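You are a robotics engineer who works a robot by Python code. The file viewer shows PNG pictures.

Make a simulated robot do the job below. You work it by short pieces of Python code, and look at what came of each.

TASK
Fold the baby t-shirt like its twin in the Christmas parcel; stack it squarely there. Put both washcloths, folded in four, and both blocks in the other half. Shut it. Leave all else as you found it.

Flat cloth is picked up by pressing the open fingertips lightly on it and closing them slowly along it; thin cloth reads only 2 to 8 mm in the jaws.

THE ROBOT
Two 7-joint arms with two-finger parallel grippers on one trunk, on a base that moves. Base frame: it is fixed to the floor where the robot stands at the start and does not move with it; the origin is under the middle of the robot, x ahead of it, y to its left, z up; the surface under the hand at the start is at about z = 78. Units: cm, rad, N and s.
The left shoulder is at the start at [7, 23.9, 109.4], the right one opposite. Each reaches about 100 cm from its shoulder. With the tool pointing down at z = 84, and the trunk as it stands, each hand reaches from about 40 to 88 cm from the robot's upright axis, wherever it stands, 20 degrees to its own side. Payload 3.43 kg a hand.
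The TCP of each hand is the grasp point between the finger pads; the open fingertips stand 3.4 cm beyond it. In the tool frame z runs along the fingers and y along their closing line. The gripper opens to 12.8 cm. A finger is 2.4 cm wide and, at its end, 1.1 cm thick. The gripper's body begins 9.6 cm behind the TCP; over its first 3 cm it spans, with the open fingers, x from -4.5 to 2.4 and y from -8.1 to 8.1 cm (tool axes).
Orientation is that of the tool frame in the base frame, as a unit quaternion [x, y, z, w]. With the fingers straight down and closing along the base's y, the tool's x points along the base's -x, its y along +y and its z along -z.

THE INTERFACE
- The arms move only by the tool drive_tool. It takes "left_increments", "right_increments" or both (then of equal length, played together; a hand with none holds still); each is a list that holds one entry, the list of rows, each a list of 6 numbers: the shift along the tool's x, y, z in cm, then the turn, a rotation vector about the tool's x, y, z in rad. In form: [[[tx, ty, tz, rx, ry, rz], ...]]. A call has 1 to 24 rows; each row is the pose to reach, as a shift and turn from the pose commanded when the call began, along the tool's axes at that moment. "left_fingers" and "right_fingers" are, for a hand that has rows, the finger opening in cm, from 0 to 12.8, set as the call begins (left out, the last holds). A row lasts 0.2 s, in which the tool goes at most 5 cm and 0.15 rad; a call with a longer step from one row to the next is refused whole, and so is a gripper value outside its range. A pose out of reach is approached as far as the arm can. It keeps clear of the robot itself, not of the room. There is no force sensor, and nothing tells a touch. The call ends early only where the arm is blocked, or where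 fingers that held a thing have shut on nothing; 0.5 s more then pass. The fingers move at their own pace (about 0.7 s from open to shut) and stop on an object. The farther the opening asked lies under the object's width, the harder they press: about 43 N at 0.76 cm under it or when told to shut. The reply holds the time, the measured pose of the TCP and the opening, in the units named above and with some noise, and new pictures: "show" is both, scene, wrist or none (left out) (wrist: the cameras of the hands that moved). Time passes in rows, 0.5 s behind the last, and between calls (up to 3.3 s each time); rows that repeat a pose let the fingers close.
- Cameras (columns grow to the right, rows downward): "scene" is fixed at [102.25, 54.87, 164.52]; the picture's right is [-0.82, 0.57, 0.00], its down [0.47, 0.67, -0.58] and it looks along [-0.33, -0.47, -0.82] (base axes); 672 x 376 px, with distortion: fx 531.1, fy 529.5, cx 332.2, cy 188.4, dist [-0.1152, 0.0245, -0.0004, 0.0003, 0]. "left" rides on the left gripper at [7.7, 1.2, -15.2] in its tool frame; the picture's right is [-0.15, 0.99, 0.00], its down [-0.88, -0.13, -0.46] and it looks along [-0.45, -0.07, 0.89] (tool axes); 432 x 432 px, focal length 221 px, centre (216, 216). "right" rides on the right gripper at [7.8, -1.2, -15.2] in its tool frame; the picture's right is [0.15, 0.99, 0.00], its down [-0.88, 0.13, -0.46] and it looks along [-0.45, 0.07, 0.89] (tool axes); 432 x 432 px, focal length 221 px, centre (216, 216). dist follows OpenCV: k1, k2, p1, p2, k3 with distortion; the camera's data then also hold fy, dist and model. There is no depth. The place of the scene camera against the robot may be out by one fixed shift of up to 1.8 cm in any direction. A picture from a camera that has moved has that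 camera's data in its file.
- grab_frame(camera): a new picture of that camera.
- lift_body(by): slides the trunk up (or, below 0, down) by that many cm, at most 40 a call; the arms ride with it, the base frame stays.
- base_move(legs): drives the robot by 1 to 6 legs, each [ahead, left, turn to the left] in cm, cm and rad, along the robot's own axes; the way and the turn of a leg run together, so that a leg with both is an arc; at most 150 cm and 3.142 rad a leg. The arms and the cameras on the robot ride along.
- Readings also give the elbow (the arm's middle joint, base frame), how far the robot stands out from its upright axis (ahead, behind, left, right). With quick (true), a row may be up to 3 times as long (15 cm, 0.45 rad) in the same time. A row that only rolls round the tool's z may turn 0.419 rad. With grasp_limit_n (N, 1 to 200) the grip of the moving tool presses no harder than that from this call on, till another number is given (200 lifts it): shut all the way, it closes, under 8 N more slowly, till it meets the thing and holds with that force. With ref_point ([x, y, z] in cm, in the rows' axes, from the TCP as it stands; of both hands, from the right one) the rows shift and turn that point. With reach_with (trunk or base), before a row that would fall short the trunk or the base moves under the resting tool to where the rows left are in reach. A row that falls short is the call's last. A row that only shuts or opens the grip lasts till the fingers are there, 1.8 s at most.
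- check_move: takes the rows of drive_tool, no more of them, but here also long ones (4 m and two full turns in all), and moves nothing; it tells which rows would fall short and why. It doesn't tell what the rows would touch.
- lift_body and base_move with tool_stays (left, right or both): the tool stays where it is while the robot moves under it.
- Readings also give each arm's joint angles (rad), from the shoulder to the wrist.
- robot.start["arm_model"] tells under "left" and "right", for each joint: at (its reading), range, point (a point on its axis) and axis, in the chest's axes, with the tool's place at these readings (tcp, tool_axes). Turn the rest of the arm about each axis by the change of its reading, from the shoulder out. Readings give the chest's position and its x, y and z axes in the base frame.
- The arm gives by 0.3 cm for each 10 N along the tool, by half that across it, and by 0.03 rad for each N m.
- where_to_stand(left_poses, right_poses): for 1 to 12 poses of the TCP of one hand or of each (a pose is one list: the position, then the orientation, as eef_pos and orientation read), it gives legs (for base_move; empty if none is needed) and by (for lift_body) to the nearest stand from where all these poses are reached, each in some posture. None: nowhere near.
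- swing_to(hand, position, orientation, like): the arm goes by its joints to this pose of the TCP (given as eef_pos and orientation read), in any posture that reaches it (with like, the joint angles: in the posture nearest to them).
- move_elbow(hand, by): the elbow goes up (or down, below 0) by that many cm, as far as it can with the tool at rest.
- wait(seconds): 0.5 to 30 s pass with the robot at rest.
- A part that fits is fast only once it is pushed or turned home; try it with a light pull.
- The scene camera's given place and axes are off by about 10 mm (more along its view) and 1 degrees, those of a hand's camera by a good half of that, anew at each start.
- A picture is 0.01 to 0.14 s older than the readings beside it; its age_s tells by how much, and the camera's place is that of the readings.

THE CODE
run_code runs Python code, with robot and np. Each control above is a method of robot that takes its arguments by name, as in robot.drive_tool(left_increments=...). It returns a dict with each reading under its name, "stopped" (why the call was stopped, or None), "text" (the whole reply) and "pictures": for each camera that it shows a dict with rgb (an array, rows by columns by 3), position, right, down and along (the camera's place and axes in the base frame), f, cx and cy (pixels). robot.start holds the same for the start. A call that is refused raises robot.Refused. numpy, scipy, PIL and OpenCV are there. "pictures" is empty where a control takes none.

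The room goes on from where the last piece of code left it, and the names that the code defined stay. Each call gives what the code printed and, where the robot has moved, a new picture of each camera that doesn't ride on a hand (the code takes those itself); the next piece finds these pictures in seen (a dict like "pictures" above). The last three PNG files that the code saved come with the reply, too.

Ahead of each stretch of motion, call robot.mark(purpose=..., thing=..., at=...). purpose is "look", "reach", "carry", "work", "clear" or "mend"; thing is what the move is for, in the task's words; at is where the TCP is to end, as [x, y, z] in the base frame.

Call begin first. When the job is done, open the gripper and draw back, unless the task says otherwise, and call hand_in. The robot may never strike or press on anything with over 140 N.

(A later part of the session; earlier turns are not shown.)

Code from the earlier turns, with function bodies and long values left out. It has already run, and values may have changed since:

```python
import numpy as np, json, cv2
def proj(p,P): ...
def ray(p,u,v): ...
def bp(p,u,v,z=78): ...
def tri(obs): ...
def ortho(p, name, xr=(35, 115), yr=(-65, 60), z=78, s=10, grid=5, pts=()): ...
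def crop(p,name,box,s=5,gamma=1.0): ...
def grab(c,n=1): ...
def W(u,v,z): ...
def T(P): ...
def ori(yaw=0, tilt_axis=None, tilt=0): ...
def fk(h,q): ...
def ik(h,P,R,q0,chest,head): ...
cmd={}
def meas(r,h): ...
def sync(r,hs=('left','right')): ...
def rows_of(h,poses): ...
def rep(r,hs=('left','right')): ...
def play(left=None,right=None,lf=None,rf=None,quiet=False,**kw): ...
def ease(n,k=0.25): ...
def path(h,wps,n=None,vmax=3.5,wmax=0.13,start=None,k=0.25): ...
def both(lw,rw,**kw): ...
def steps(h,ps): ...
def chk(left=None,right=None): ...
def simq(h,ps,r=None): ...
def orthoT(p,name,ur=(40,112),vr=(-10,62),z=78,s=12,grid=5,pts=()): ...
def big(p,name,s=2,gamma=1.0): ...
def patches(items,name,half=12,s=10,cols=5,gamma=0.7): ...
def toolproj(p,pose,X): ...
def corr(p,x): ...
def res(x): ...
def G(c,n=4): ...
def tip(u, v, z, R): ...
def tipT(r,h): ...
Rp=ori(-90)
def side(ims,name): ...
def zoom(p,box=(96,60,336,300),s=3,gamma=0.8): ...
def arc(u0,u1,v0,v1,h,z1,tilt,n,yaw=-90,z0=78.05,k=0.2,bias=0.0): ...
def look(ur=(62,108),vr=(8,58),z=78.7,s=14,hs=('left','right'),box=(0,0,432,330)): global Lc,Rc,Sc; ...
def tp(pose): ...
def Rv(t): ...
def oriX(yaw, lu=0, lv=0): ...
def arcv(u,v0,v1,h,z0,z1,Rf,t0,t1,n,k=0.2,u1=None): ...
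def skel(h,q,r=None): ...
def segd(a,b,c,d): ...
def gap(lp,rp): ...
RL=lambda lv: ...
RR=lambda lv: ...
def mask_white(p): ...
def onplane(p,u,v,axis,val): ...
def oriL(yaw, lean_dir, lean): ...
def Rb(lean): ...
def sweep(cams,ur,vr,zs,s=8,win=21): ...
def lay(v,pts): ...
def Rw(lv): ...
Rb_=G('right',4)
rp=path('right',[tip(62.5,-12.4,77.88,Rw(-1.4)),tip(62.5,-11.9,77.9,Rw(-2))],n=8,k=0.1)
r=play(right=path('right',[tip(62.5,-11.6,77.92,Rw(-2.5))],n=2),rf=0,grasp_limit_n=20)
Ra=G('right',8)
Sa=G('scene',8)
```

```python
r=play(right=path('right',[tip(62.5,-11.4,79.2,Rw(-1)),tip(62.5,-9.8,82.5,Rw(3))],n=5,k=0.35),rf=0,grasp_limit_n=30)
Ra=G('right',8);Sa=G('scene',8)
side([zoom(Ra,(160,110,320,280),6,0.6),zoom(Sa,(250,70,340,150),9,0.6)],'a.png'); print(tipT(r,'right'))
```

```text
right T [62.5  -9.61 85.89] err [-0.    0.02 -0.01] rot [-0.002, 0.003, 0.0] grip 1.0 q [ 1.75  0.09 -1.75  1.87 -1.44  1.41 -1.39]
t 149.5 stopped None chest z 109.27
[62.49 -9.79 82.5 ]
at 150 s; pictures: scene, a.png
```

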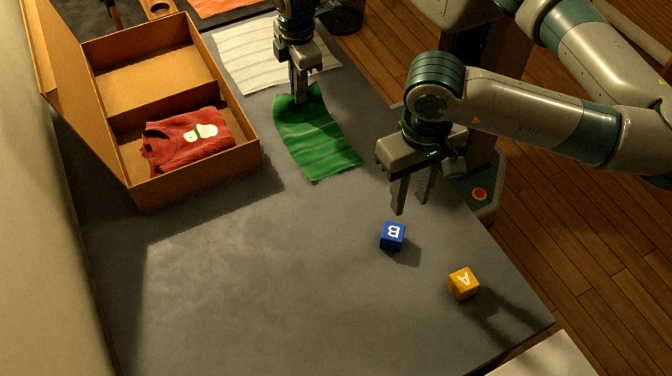

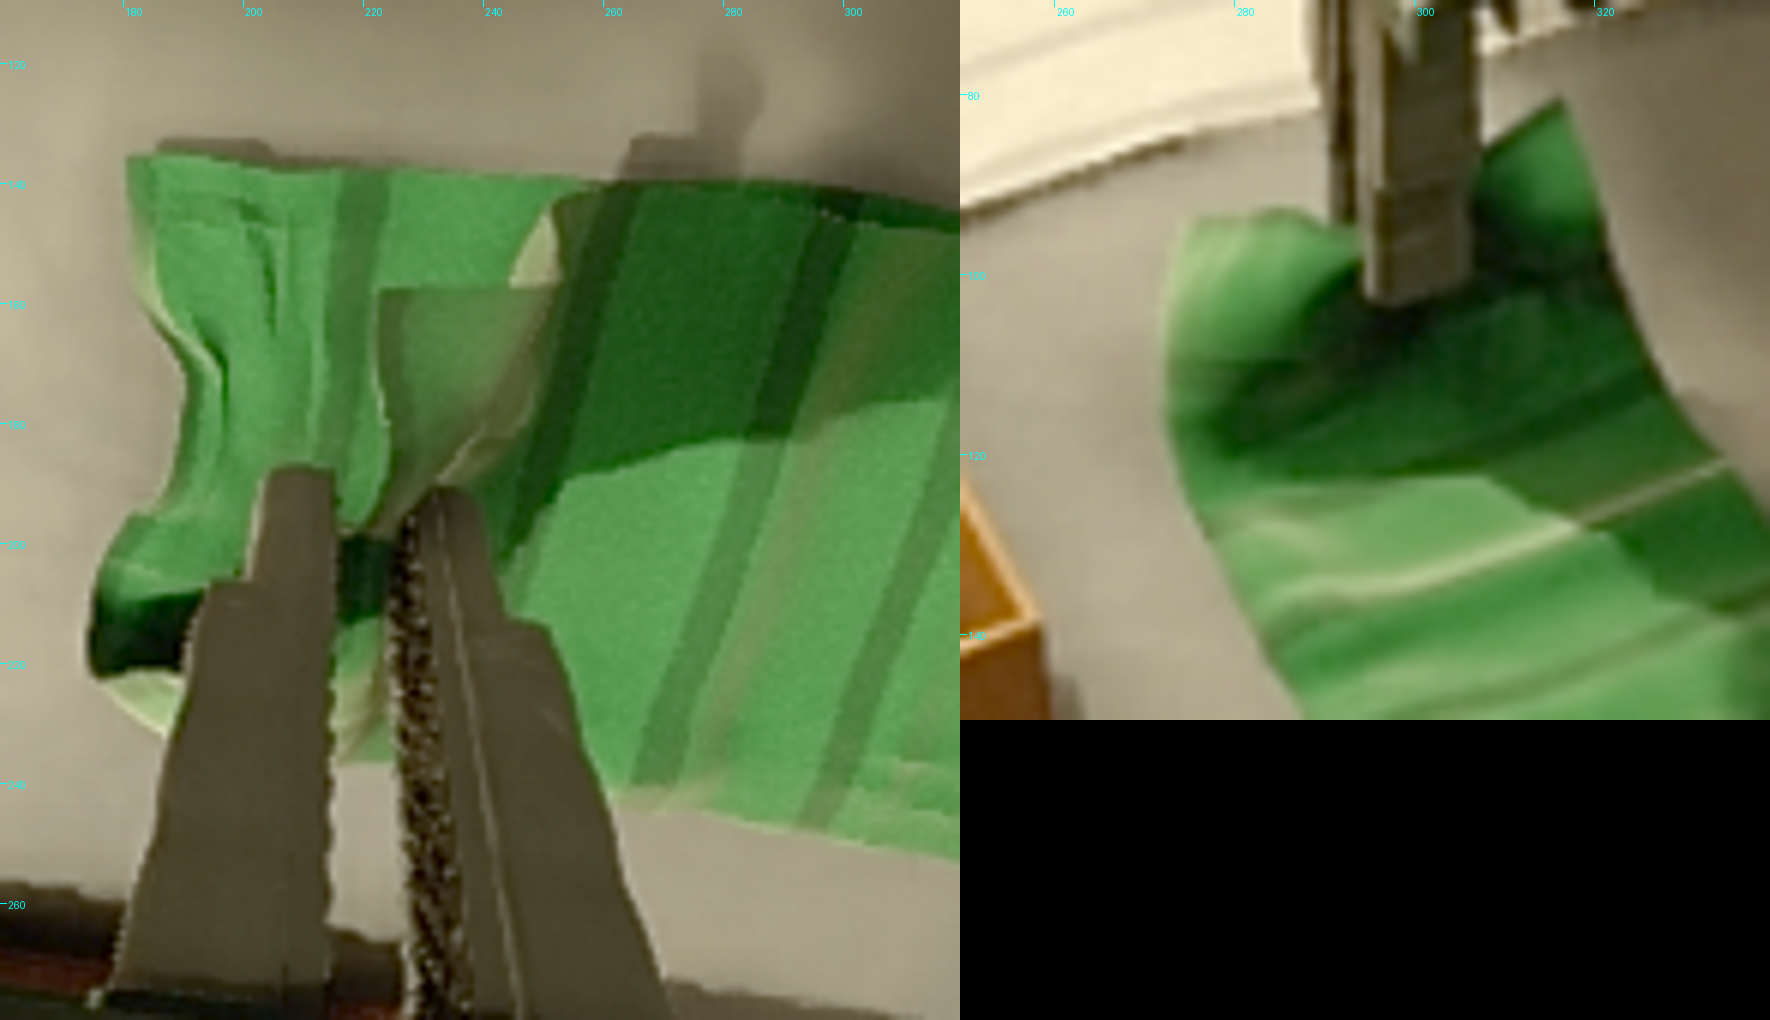

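```python
robot.mark(purpose='mend',thing='green washcloth',at=[float(x) for x in W(62.5,-18,85)])
r=play(right=path('right',[tip(62.5,-11,80.7,Rw(-8)),tip(62.5,-11.9,79.0,Rw(-18))],n=5,k=0.3),quiet=True)
rp=[cmd['right']]+path('right',[tip(62.5,-13.5,79.1,Rw(-8)),tip(62.5,-17,78.9,Rw(0)),tip(62.5,-18,82.5,Rw(0))],n=8,k=0.2)
print(steps('right',rp))
r=play(right=rp,rf=2.4)
Ra=G('right',6);Sa=G('scene',8)
side([orthoT(c,None,ur=(52,74),vr=(-20,12),z=78.25,s=27,grid=2) for c in (Ra,Sa)],'a.png')
side([zoom(Ra,(200,100,432,260),4,0.6),zoom(Sa,(250,70,380,190),6,0.6)],'b.png')
```

```text
(9, np.float64(2.078250488155233), 0.07077131753372463)
right T [ 62.55 -17.99  85.87] err [ 0.05  0.01 -0.03] rot [-0.0, 0.002, 0.0] grip 2.41 q [ 1.76  0.31 -1.77  2.05 -1.48  1.36 -1.42]
t 153.7 stopped None chest z 109.18
at 154 s; pictures: scene, a.png, b.png
```

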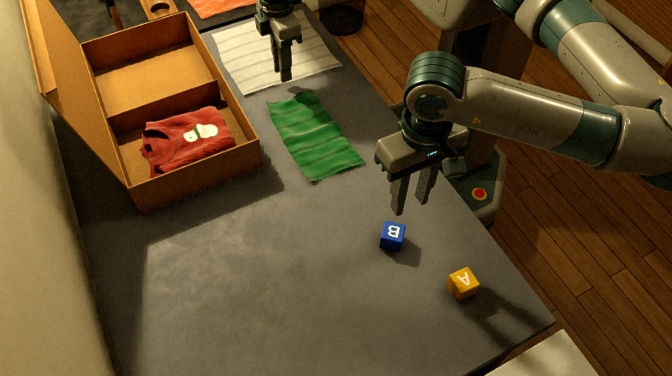

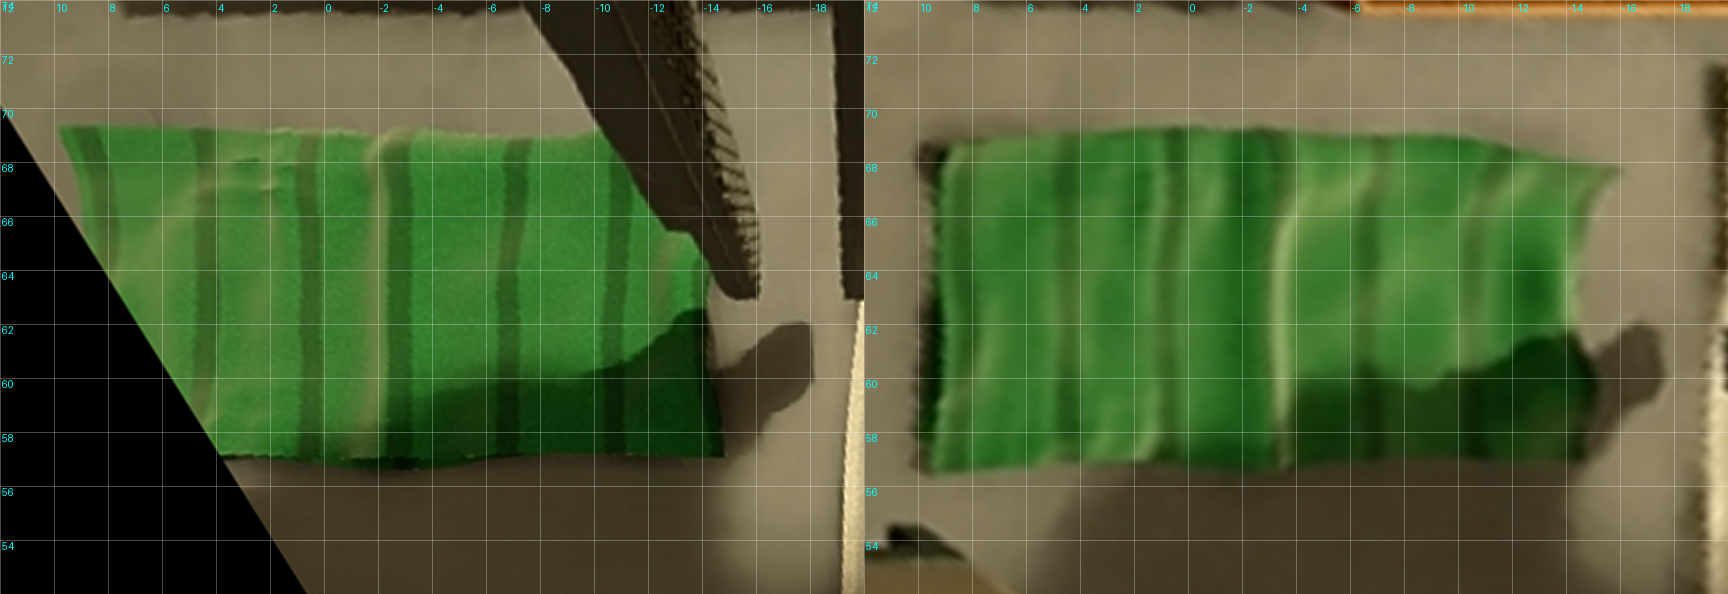

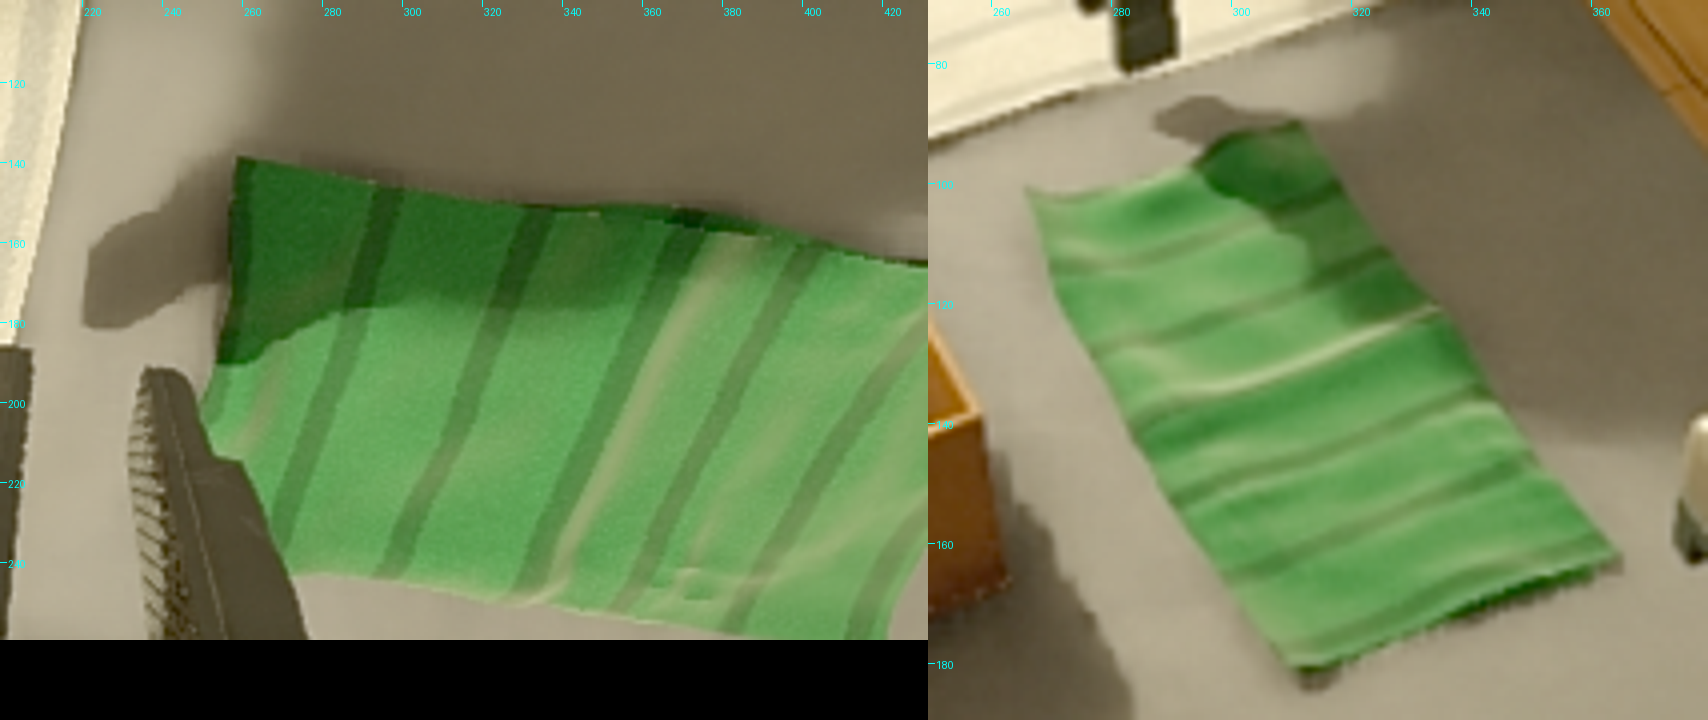

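```python
robot.mark(purpose='reach',thing='green washcloth',at=[float(x) for x in W(62.8,7.6,81.4)])
lp=path('left',[tip(62.3,12,86,Rp),tip(62.8,7.7,81,Rp),tip(62.8,7.7,78.0,Rp)],vmax=3.6,k=0.35)
rp=path('right',[tip(62.8,-13.2,81,Rw(-5)),tip(62.8,-13.1,78.15,Rw(-5))],n=len(lp),k=0.35)
print(steps('left',lp))
r=play(lp,rp,lf=6,rf=4.4)
robot.mark(purpose='work',thing='green washcloth',at=[float(x) for x in W(62.8,-7.5,81.5)])
r=play(right=path('right',[tip(62.8,-7.5,78.15,Rw(-5))],n=8,k=0.25))
Ra=G('right',6);Sa=G('scene',8);La=G('left',6)
side([zoom(Ra,(170,100,400,290),4,0.6),zoom(La,(120,140,320,290),4,0.6)],'b.png');zoom(Sa,(250,70,380,190),6,0.6).save('a.png')
```

```text
(12, np.float64(3.5883839574453322), 1.938090586057955e-16)
left T [62.75  7.63 81.58] err [-0.05 -0.07  0.18] rot [0.0, 0.0, 0.001] grip 6.0 q [ 1.74  0.9  -1.91  2.24  1.52 -1.35 -0.25]
right T [ 62.8 -13.4  81.7] err [ 0.   -0.    0.16] rot [0.001, 0.001, 0.0] grip 4.41 q [ 1.66  0.25 -1.78  2.   -1.58  1.27 -1.4 ]
t 156.4 stopped None chest z 109.15
right T [62.79 -7.95 81.66] err [-0.01 -0.15  0.12] rot [-0.007, 0.001, -0.002] grip 4.47 q [ 1.66  0.11 -1.78  1.88 -1.56  1.28 -1.38]
t 158.2 stopped None chest z 109.25
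at 158 s; pictures: scene, b.png, a.png
```

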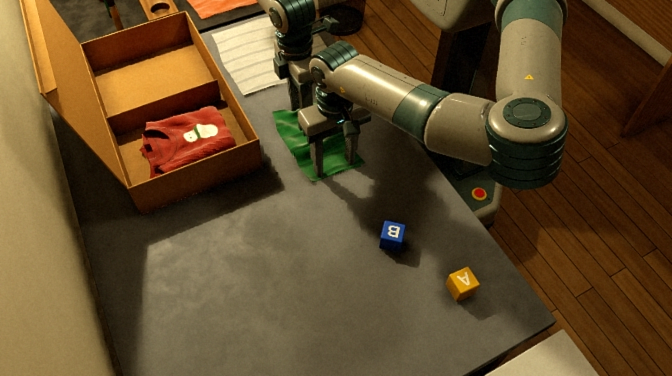

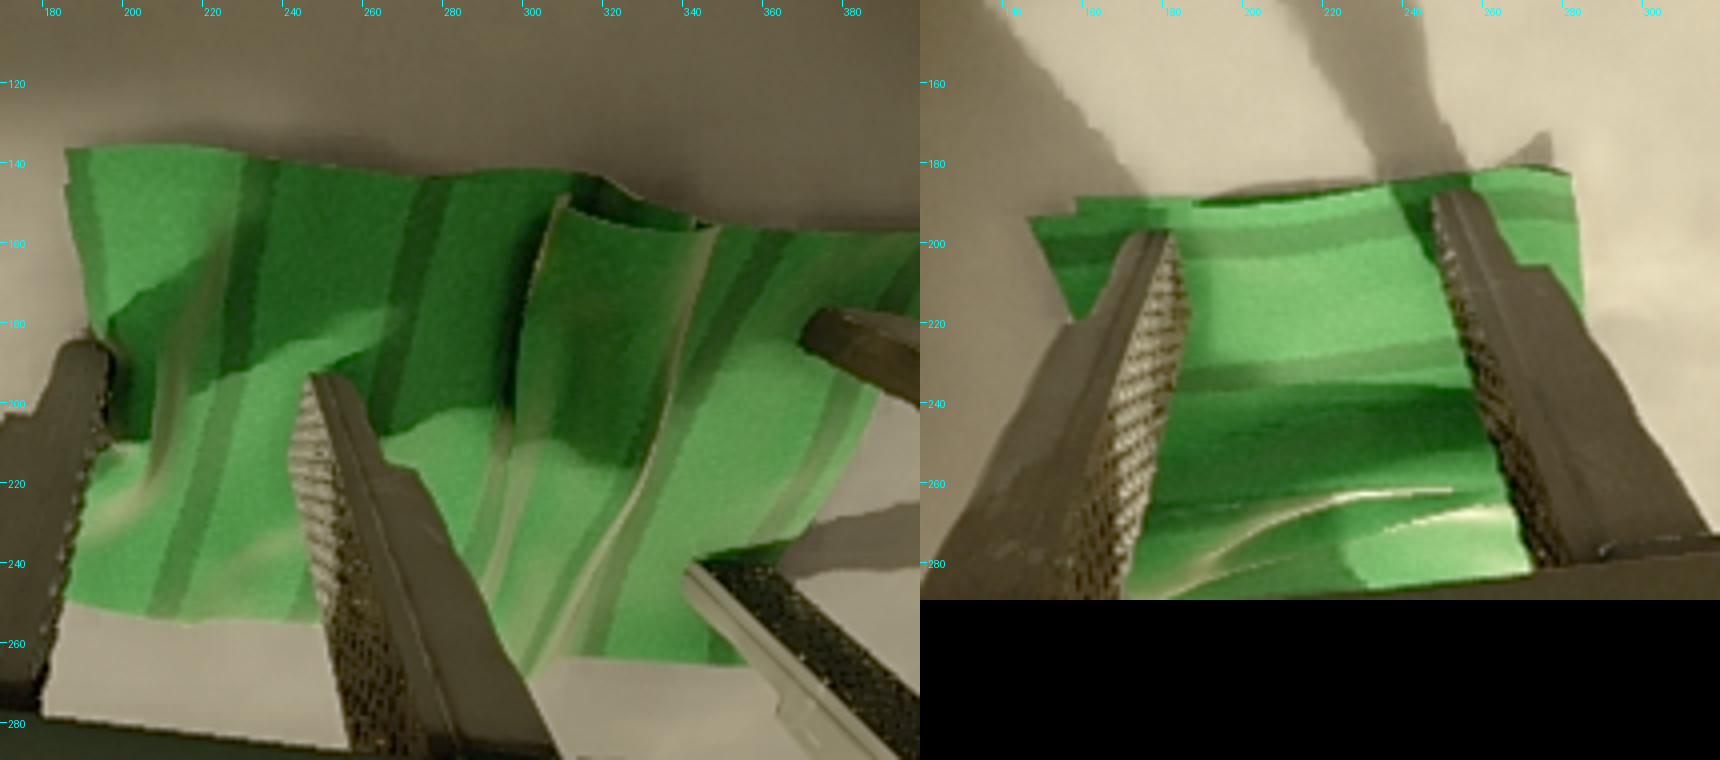

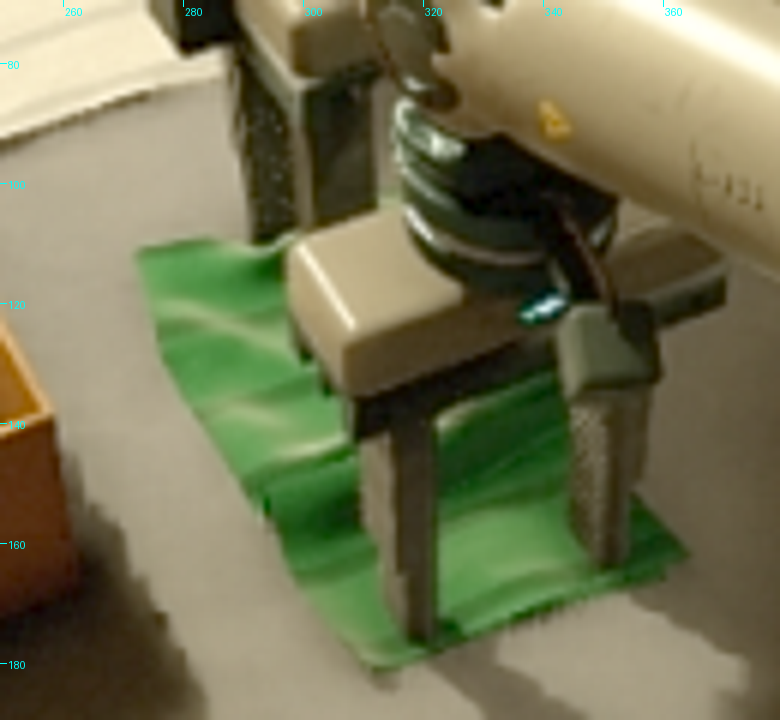

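```python
Ra=G('right',14)
side([zoom(Ra,(270,120,380,200),9,0.5),orthoT(Ra,None,ur=(52,74),vr=(-14,12),z=78.2,s=32,grid=2)],'a.png')
for q in [(311,148.5),(348,156),(320,143),(301,267),(296,200),(338,200)]: print(q,[T(bp(Ra,*q,z))[:2] for z in (78.2,79.2,80.2,81.2)])
X,e=tri([(Ra,301,268),(Sa,291,150)]);print(T(X),e)
```

```text
(311, 148.5) [array([57.09, -0.48]), array([56.97, -1.  ]), array([56.84, -1.52]), array([56.72, -2.05])]
(348, 156) [array([57.27,  3.13]), array([57.14,  2.42]), array([57.01,  1.7 ]), array([56.88,  0.99])]
(320, 143) [array([56.54,  0.16]), array([56.45, -0.4 ]), array([56.35, -0.96]), array([56.26, -1.52])]
(301, 267) [array([70.05,  2.96]), array([69.25,  2.26]), array([68.45,  1.56]), array([67.65,  0.85])]
(296, 200) [array([61.96, -0.28]), array([61.58, -0.81]), array([61.2 , -1.35]), array([60.83, -1.88])]
(338, 200) [array([61.48,  3.95]), array([61.13,  3.2 ]), array([60.77,  2.44]), array([60.42,  1.68])]
[68.98  1.49 80.13] [array([-2.5,  2.5]), array([1.7, 0.5])]
at 158 s; pictures: a.png
```

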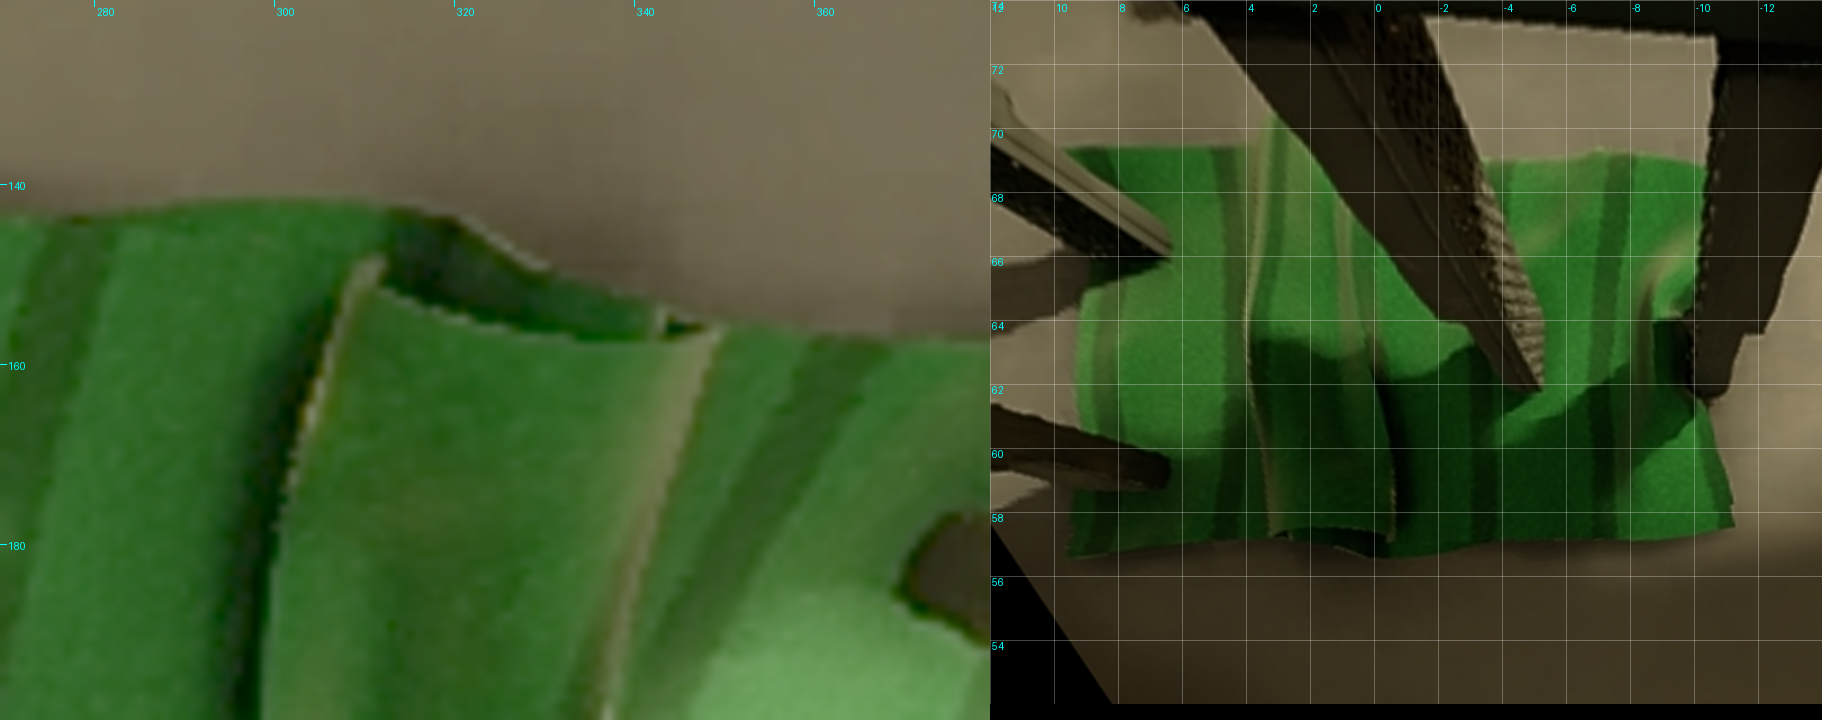

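```python
r=play(right=path('right',[tip(62.8,-5.6,78.17,Rw(-6))],n=4,k=0.3))
Ra=G('right',8);La=G('left',6)
side([zoom(Ra,(170,100,400,290),4,0.55),orthoT(Ra,None,ur=(52,74),vr=(-14,12),z=78.2,s=32,grid=2)],'a.png');zoom(La,(120,140,320,290),4,0.6).save('b.png')
```

```text
right T [62.76 -6.12 81.71] err [-0.04 -0.16  0.16] rot [-0.009, 0.002, -0.004] grip 4.48 q [ 1.65  0.08 -1.77  1.85 -1.57  1.27 -1.37]
t 159.6 stopped None chest z 109.25
at 160 s; pictures: scene, a.png, b.png
```

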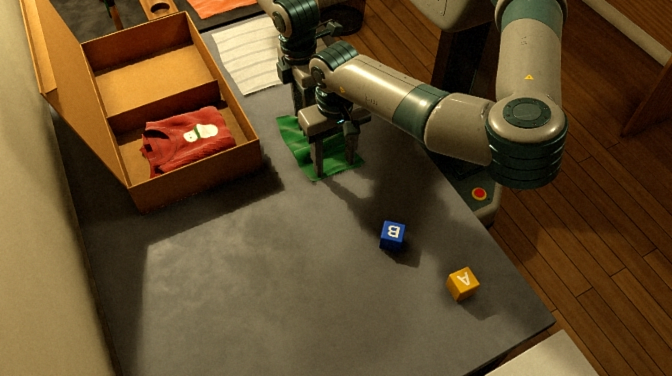

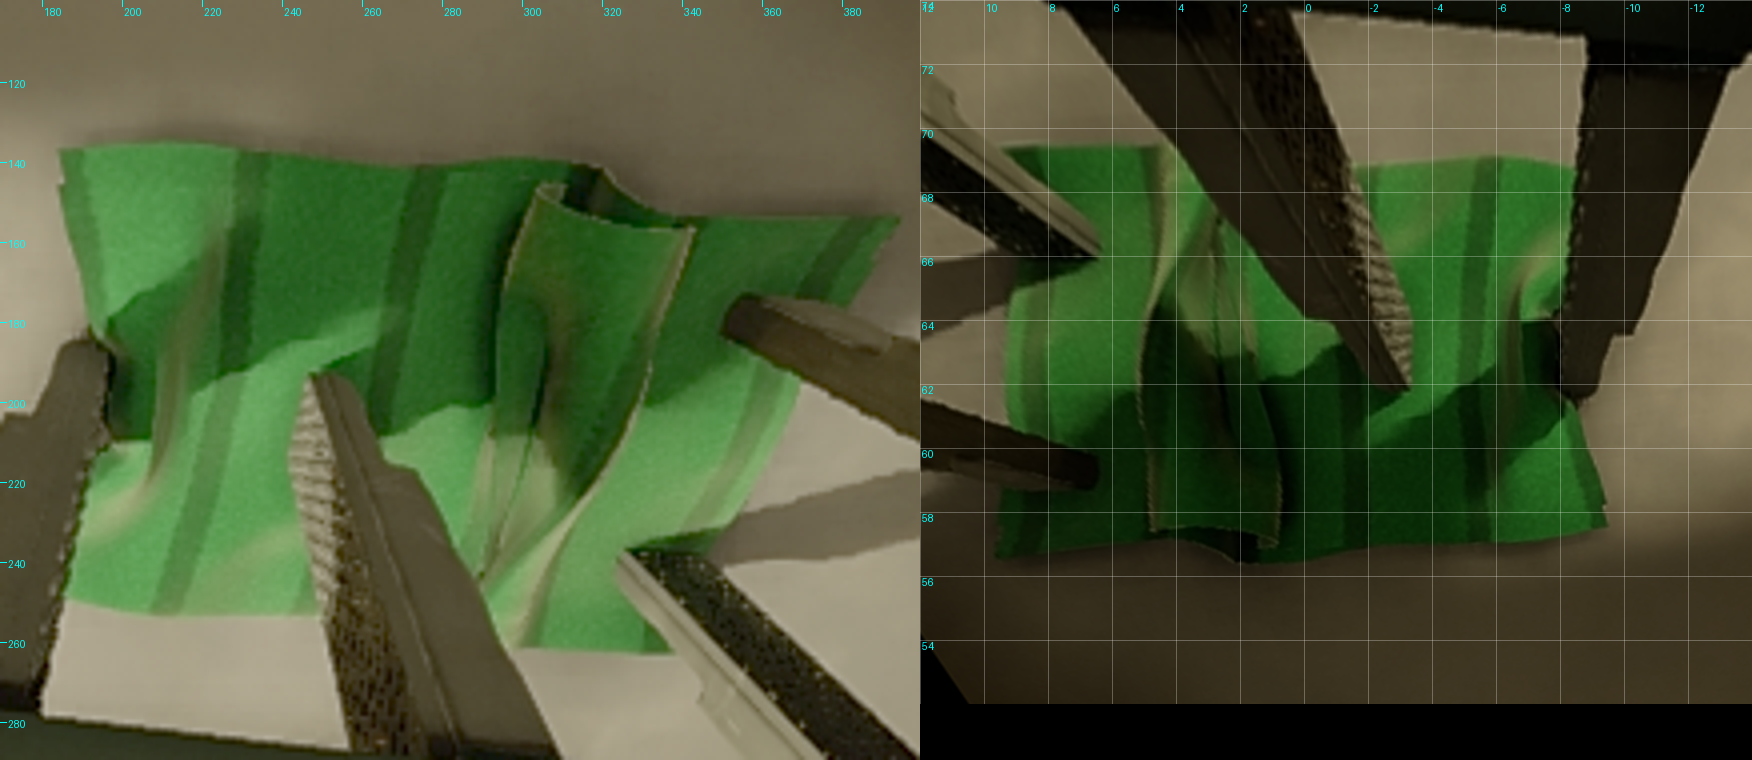

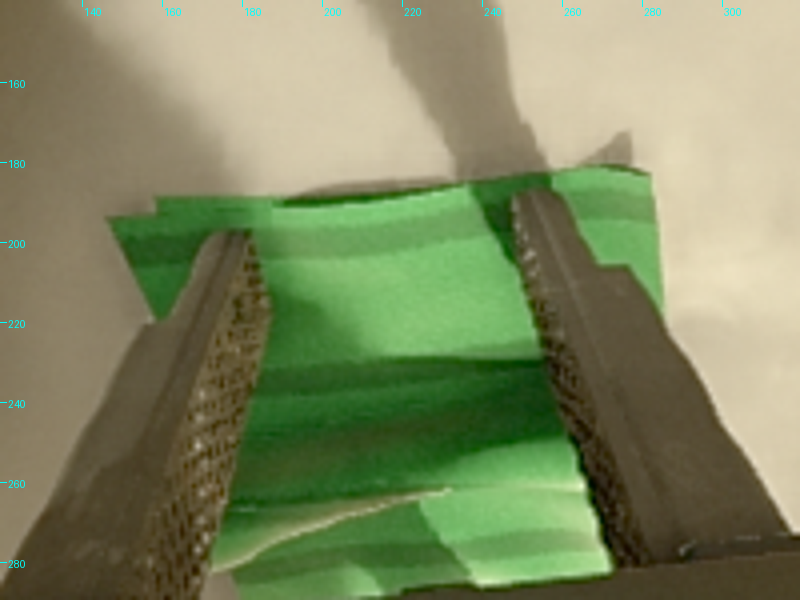

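```python
def lean_left(al,v_edge=8.8,u=62.8,press=0.2):
    a=np.radians(al); return tip(u,v_edge-1.1*np.cos(a),78.17+1.05*np.sin(a)-press,oriX(-90,0,al))
n=11
lp=[lean_left(38*s) for s in ease(7,0.25)]; lp=lp+lp[-1:]*(n-7)
rp=path('right',[tip(62.8,-6.0,80.5,Rw(-5)),tip(62.8,-3.5,83.3,Rw(-4)),tip(62.8,2.2,83.3,Rw(-3)),tip(62.8,2.9,82,Rw(-3))],n=n,k=0.3)
chk(lp,rp);print(gap(lp,rp).min(0))
robot.mark(purpose='reach',thing='green washcloth',at=[float(x) for x in W(62.8,2.9,81.5)])
r=play(lp,rp,rf=5.8)
Ra=G('right',8);La=G('left',6)
side([zoom(Ra,(120,100,350,290),4,0.55),orthoT(Ra,None,ur=(52,74),vr=(-14,12),z=78.2,s=32,grid=2)],'a.png');zoom(La,(120,140,320,290),4,0.6).save('b.png')
```

```text
left (11, np.float64(0.4519898711762458), 0.12632859347768494)
right (11, np.float64(1.978993439908073), 0.00971119814313577)
every row is in reach
[17.16 17.04 17.16 15.02]
left T [62.77  9.95 81.56] err [-0.03 -0.07  0.26] rot [0.002, 0.001, 0.004] grip 6.0 q [ 1.51  1.27 -1.76  2.09  1.97 -0.92 -0.96]
right T [62.78  2.69 85.4 ] err [-0.02 -0.03  0.  ] rot [0.006, 0.002, -0.004] grip 5.78 q [ 1.69 -0.13 -1.71  1.61 -1.46  1.36 -1.41]
t 162.2 stopped None chest z 109.25
at 162 s; pictures: scene, a.png, b.png
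```

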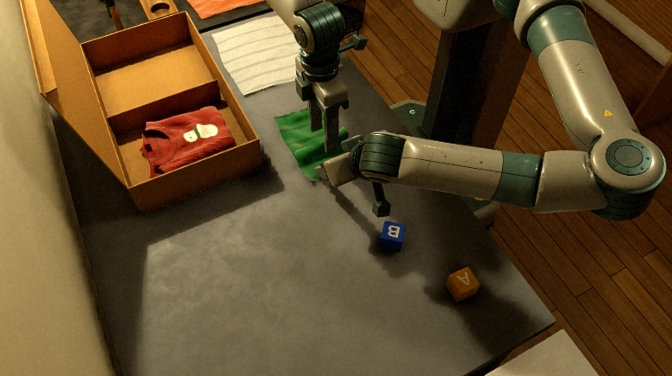

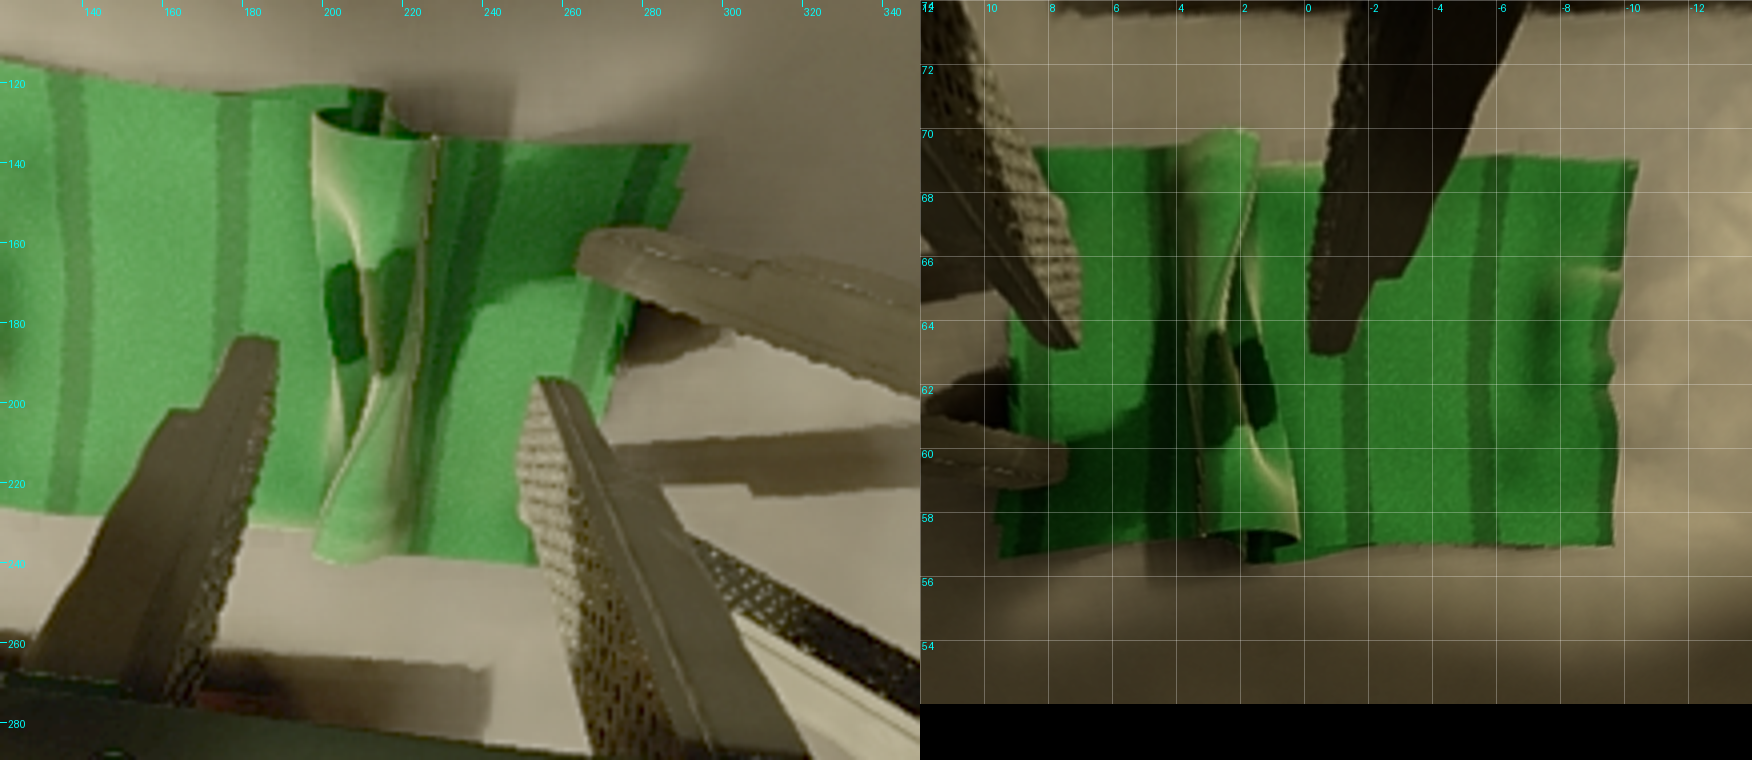

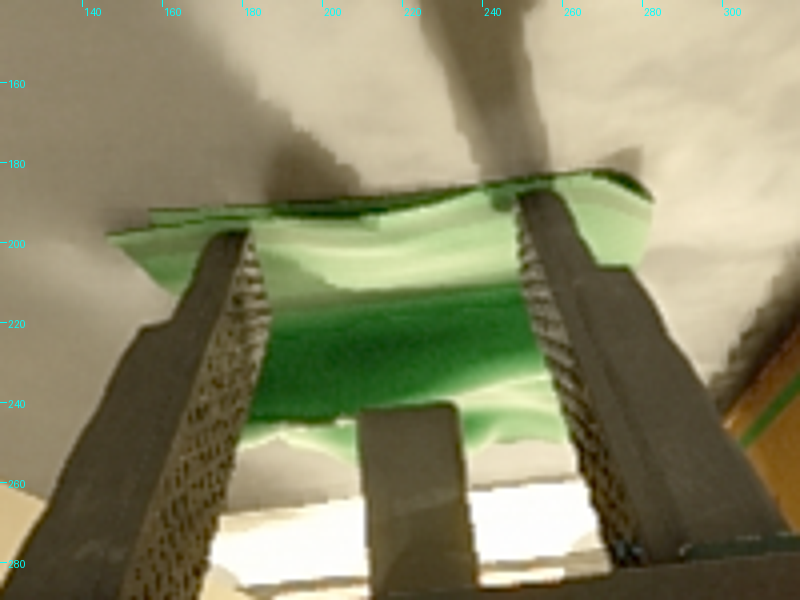

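```python
r=play(right=path('right',[tip(63.0,2.45,78.2,Rw(-3))],n=4,k=0.4)); print(tipT(r,'right'))
robot.mark(purpose='work',thing='green washcloth',at=[float(x) for x in W(63,-0.2,81.5)])
rp=path('right',[tip(63.0,0.8,78.16,Rw(-4)),tip(63.0,-0.2,78.14,Rw(-7))],n=16,k=0.06)
r=play(right=rp+rp[-1:],rf=0,grasp_limit_n=7)
Ra=G('right',8);La=G('left',6)
side([zoom(Ra,(120,100,350,290),4,0.55),orthoT(Ra,None,ur=(52,74),vr=(-14,12),z=78.2,s=32,grid=2)],'a.png');zoom(La,(120,140,320,290),4,0.6).save('b.png')
```

```text
right T [63.01  2.29 81.78] err [0.01 0.01 0.18] rot [0.006, 0.002, -0.004] grip 5.78 q [ 1.65 -0.13 -1.76  1.61 -1.51  1.31 -1.41]
t 163.3 stopped None chest z 109.35
[63.01  2.48 78.39]
right T [62.97 -0.44 81.75] err [-0.03  0.18  0.24] rot [0.008, -0.0, -0.0] grip 0.68 q [ 1.64 -0.03 -1.75  1.73 -1.56  1.25 -1.39]
t 166.9 stopped None chest z 109.34
at 167 s; pictures: scene, a.png, b.png
```

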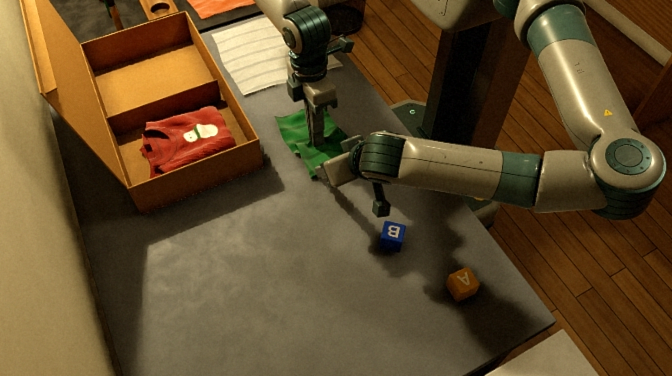

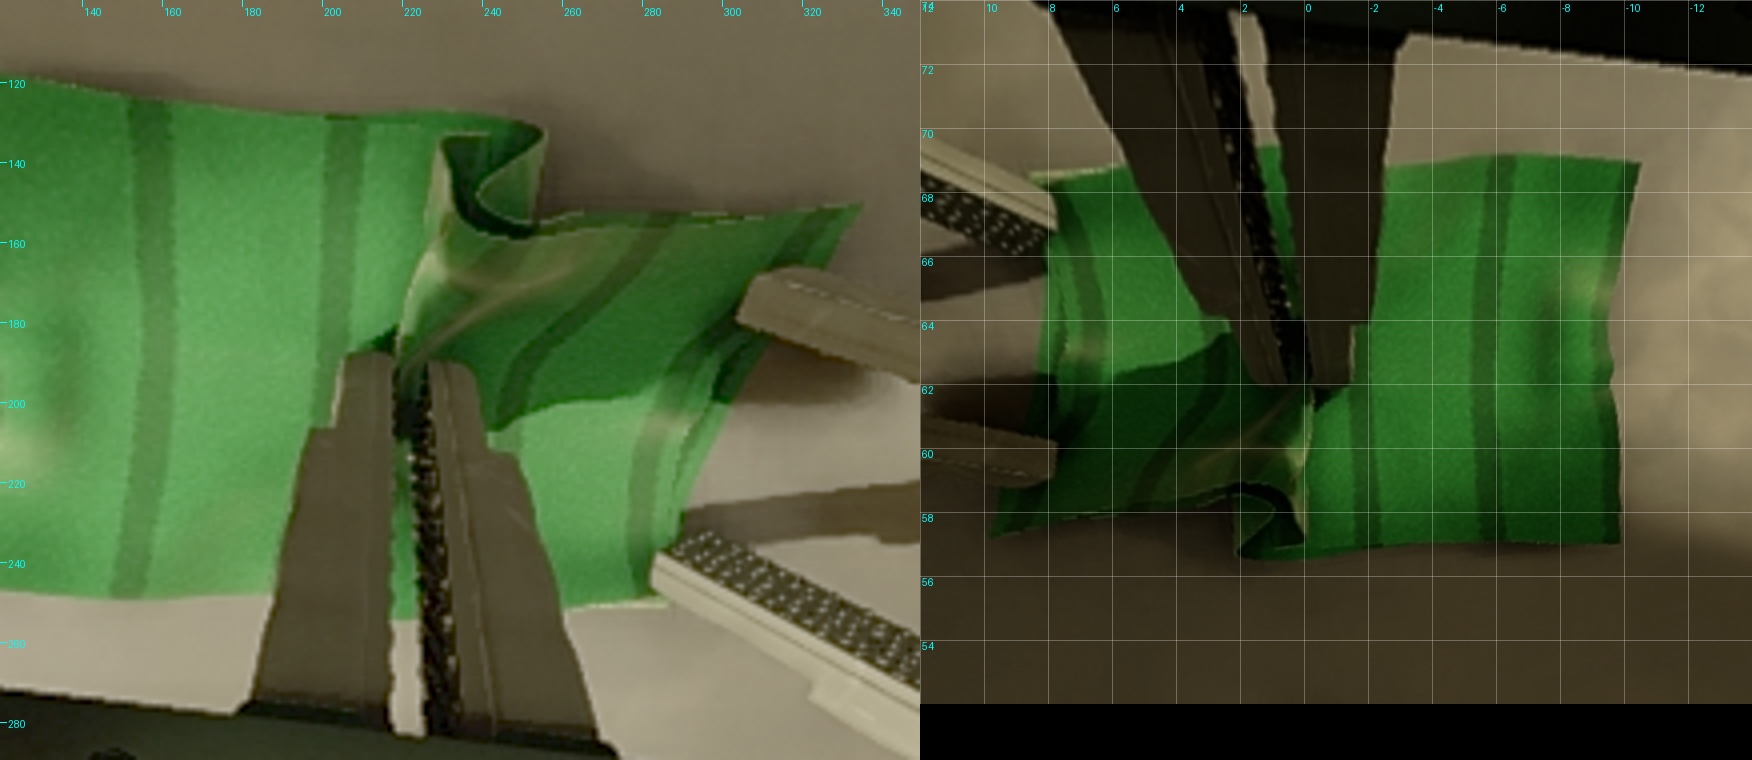

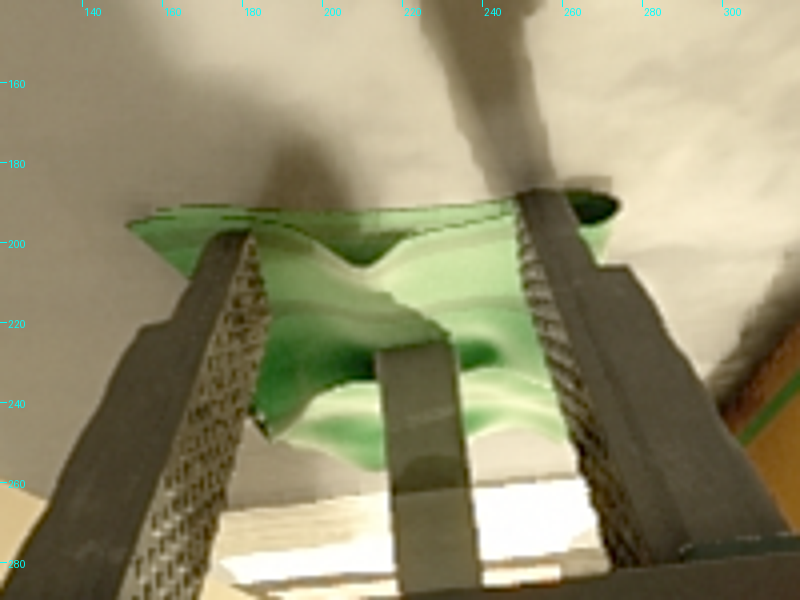

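```python
robot.mark(purpose='carry',thing='green washcloth',at=[float(x) for x in W(91,-35,83)])
lp=path('left',[tip(62.5,10,82,oriX(-90,0,34)),tip(61,15,89,oriX(-90,0,8))],n=9,k=0.3)
rp=[cmd['right']]*3+path('right',[tip(63,-0.3,83,Rw(-3)),tip(63.5,-1.5,88,Rw(0)),tip(66,-6,94,Rw(0))],n=9,k=0.3)
lp=lp+lp[-1:]*3
chk(lp,rp);print(gap(lp,rp).min(0))
r=play(lp,rp,rf=0,lf=3.8,grasp_limit_n=25)
Ra=G('right',8);La=G('left',6);Sa=G('scene',6)
side([zoom(Ra,(130,90,320,280),5,0.55),zoom(Sa,(230,40,360,190),6,0.6)],'a.png');zoom(La,(120,140,320,290),4,0.6).save('b.png')
```

```text
left (12, np.float64(2.1865573149771294), 0.09562460732253994)
right (12, np.float64(2.885536341813736), 0.036981810666097924)
every row is in reach
[20.85 20.85 20.58 17.98]
left T [60.99 15.47 92.4 ] err [-0.01 -0.01  0.03] rot [0.001, 0.0, 0.003] grip 3.78 q [ 1.89  1.2  -1.75  2.23  1.81 -1.48 -0.55]
right T [66.03 -5.95 97.4 ] err [0.03 0.05 0.  ] rot [0.002, 0.002, 0.0] grip 0.18 q [ 1.86  0.05 -1.59  1.66 -1.28  1.53 -1.53]
t 169.7 stopped None chest z 109.17
at 170 s; pictures: scene, a.png, b.png
```

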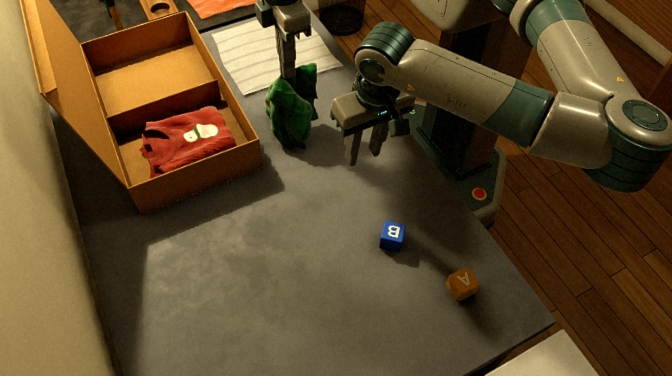

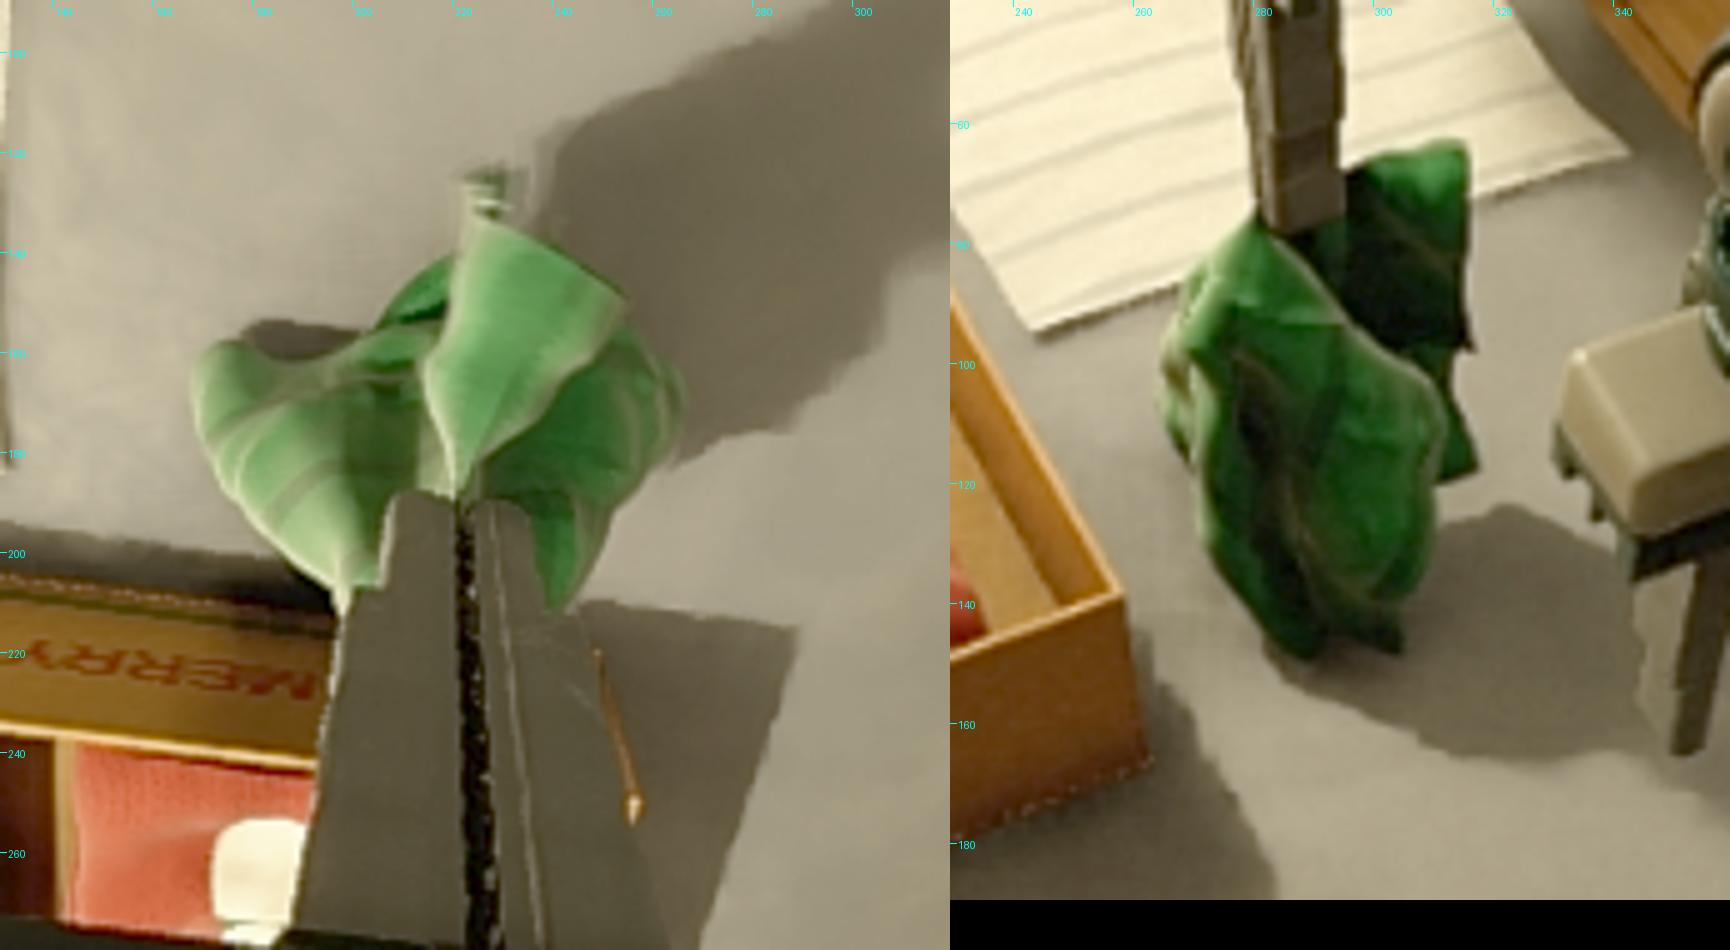

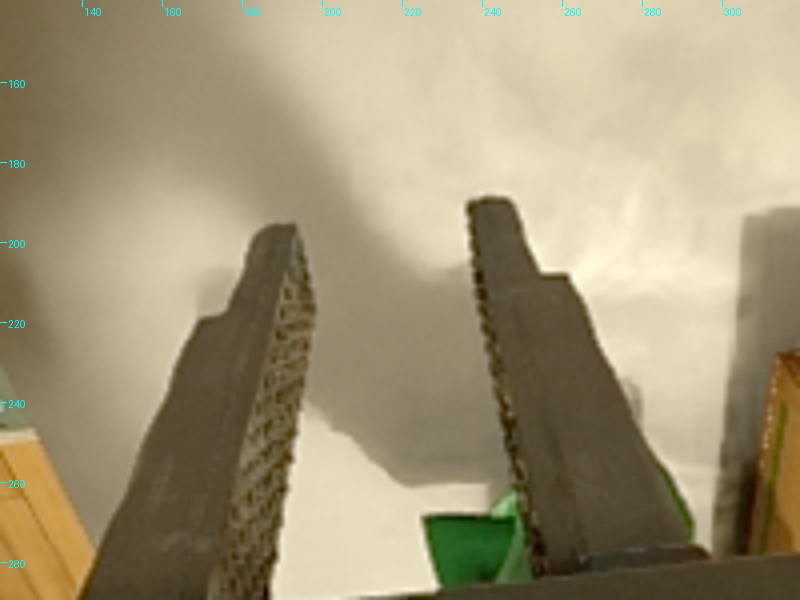

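```python
robot.mark(purpose='mend',thing='green washcloth',at=[float(x) for x in W(61,-12,105)])
rp=path('right',[tip(64,-8,100,ori(-30)),tip(61,-12,102,ori(-90))],wmax=0.145,k=0.2)
lp=path('left',[tip(62,26,93,Rp)],n=7); lp=lp+lp[-1:]*(len(rp)-7)
chk(lp,rp)
r=play(lp,rp)
Ra=G('right',4);La=G('left',4);Sa=G('scene',4)
side([zoom(Ra,(120,60,340,280),4,0.55),zoom(Sa,(230,0,380,160),6,0.6)],'a.png')
```

```text
left (14, np.float64(2.155661745952032), 0.026595493363723112)
right (14, np.float64(1.8891903868586601), 0.14024967203525895)
every row is in reach
left T [61.99 25.96 96.43] err [-0.01 -0.04  0.03] rot [-0.0, 0.003, 0.003] grip 3.78 q [ 1.95  1.3  -1.7   2.08  1.78 -1.73 -0.78]
right T [ 61.03 -11.96 105.37] err [ 0.03  0.04 -0.03] rot [-0.006, 0.002, 0.003] grip 0.18 q [ 2.18  0.18 -1.72  1.84 -0.99  1.4  -0.  ]
t 173.6 stopped None chest z 109.12
at 175 s; pictures: scene, a.png
```

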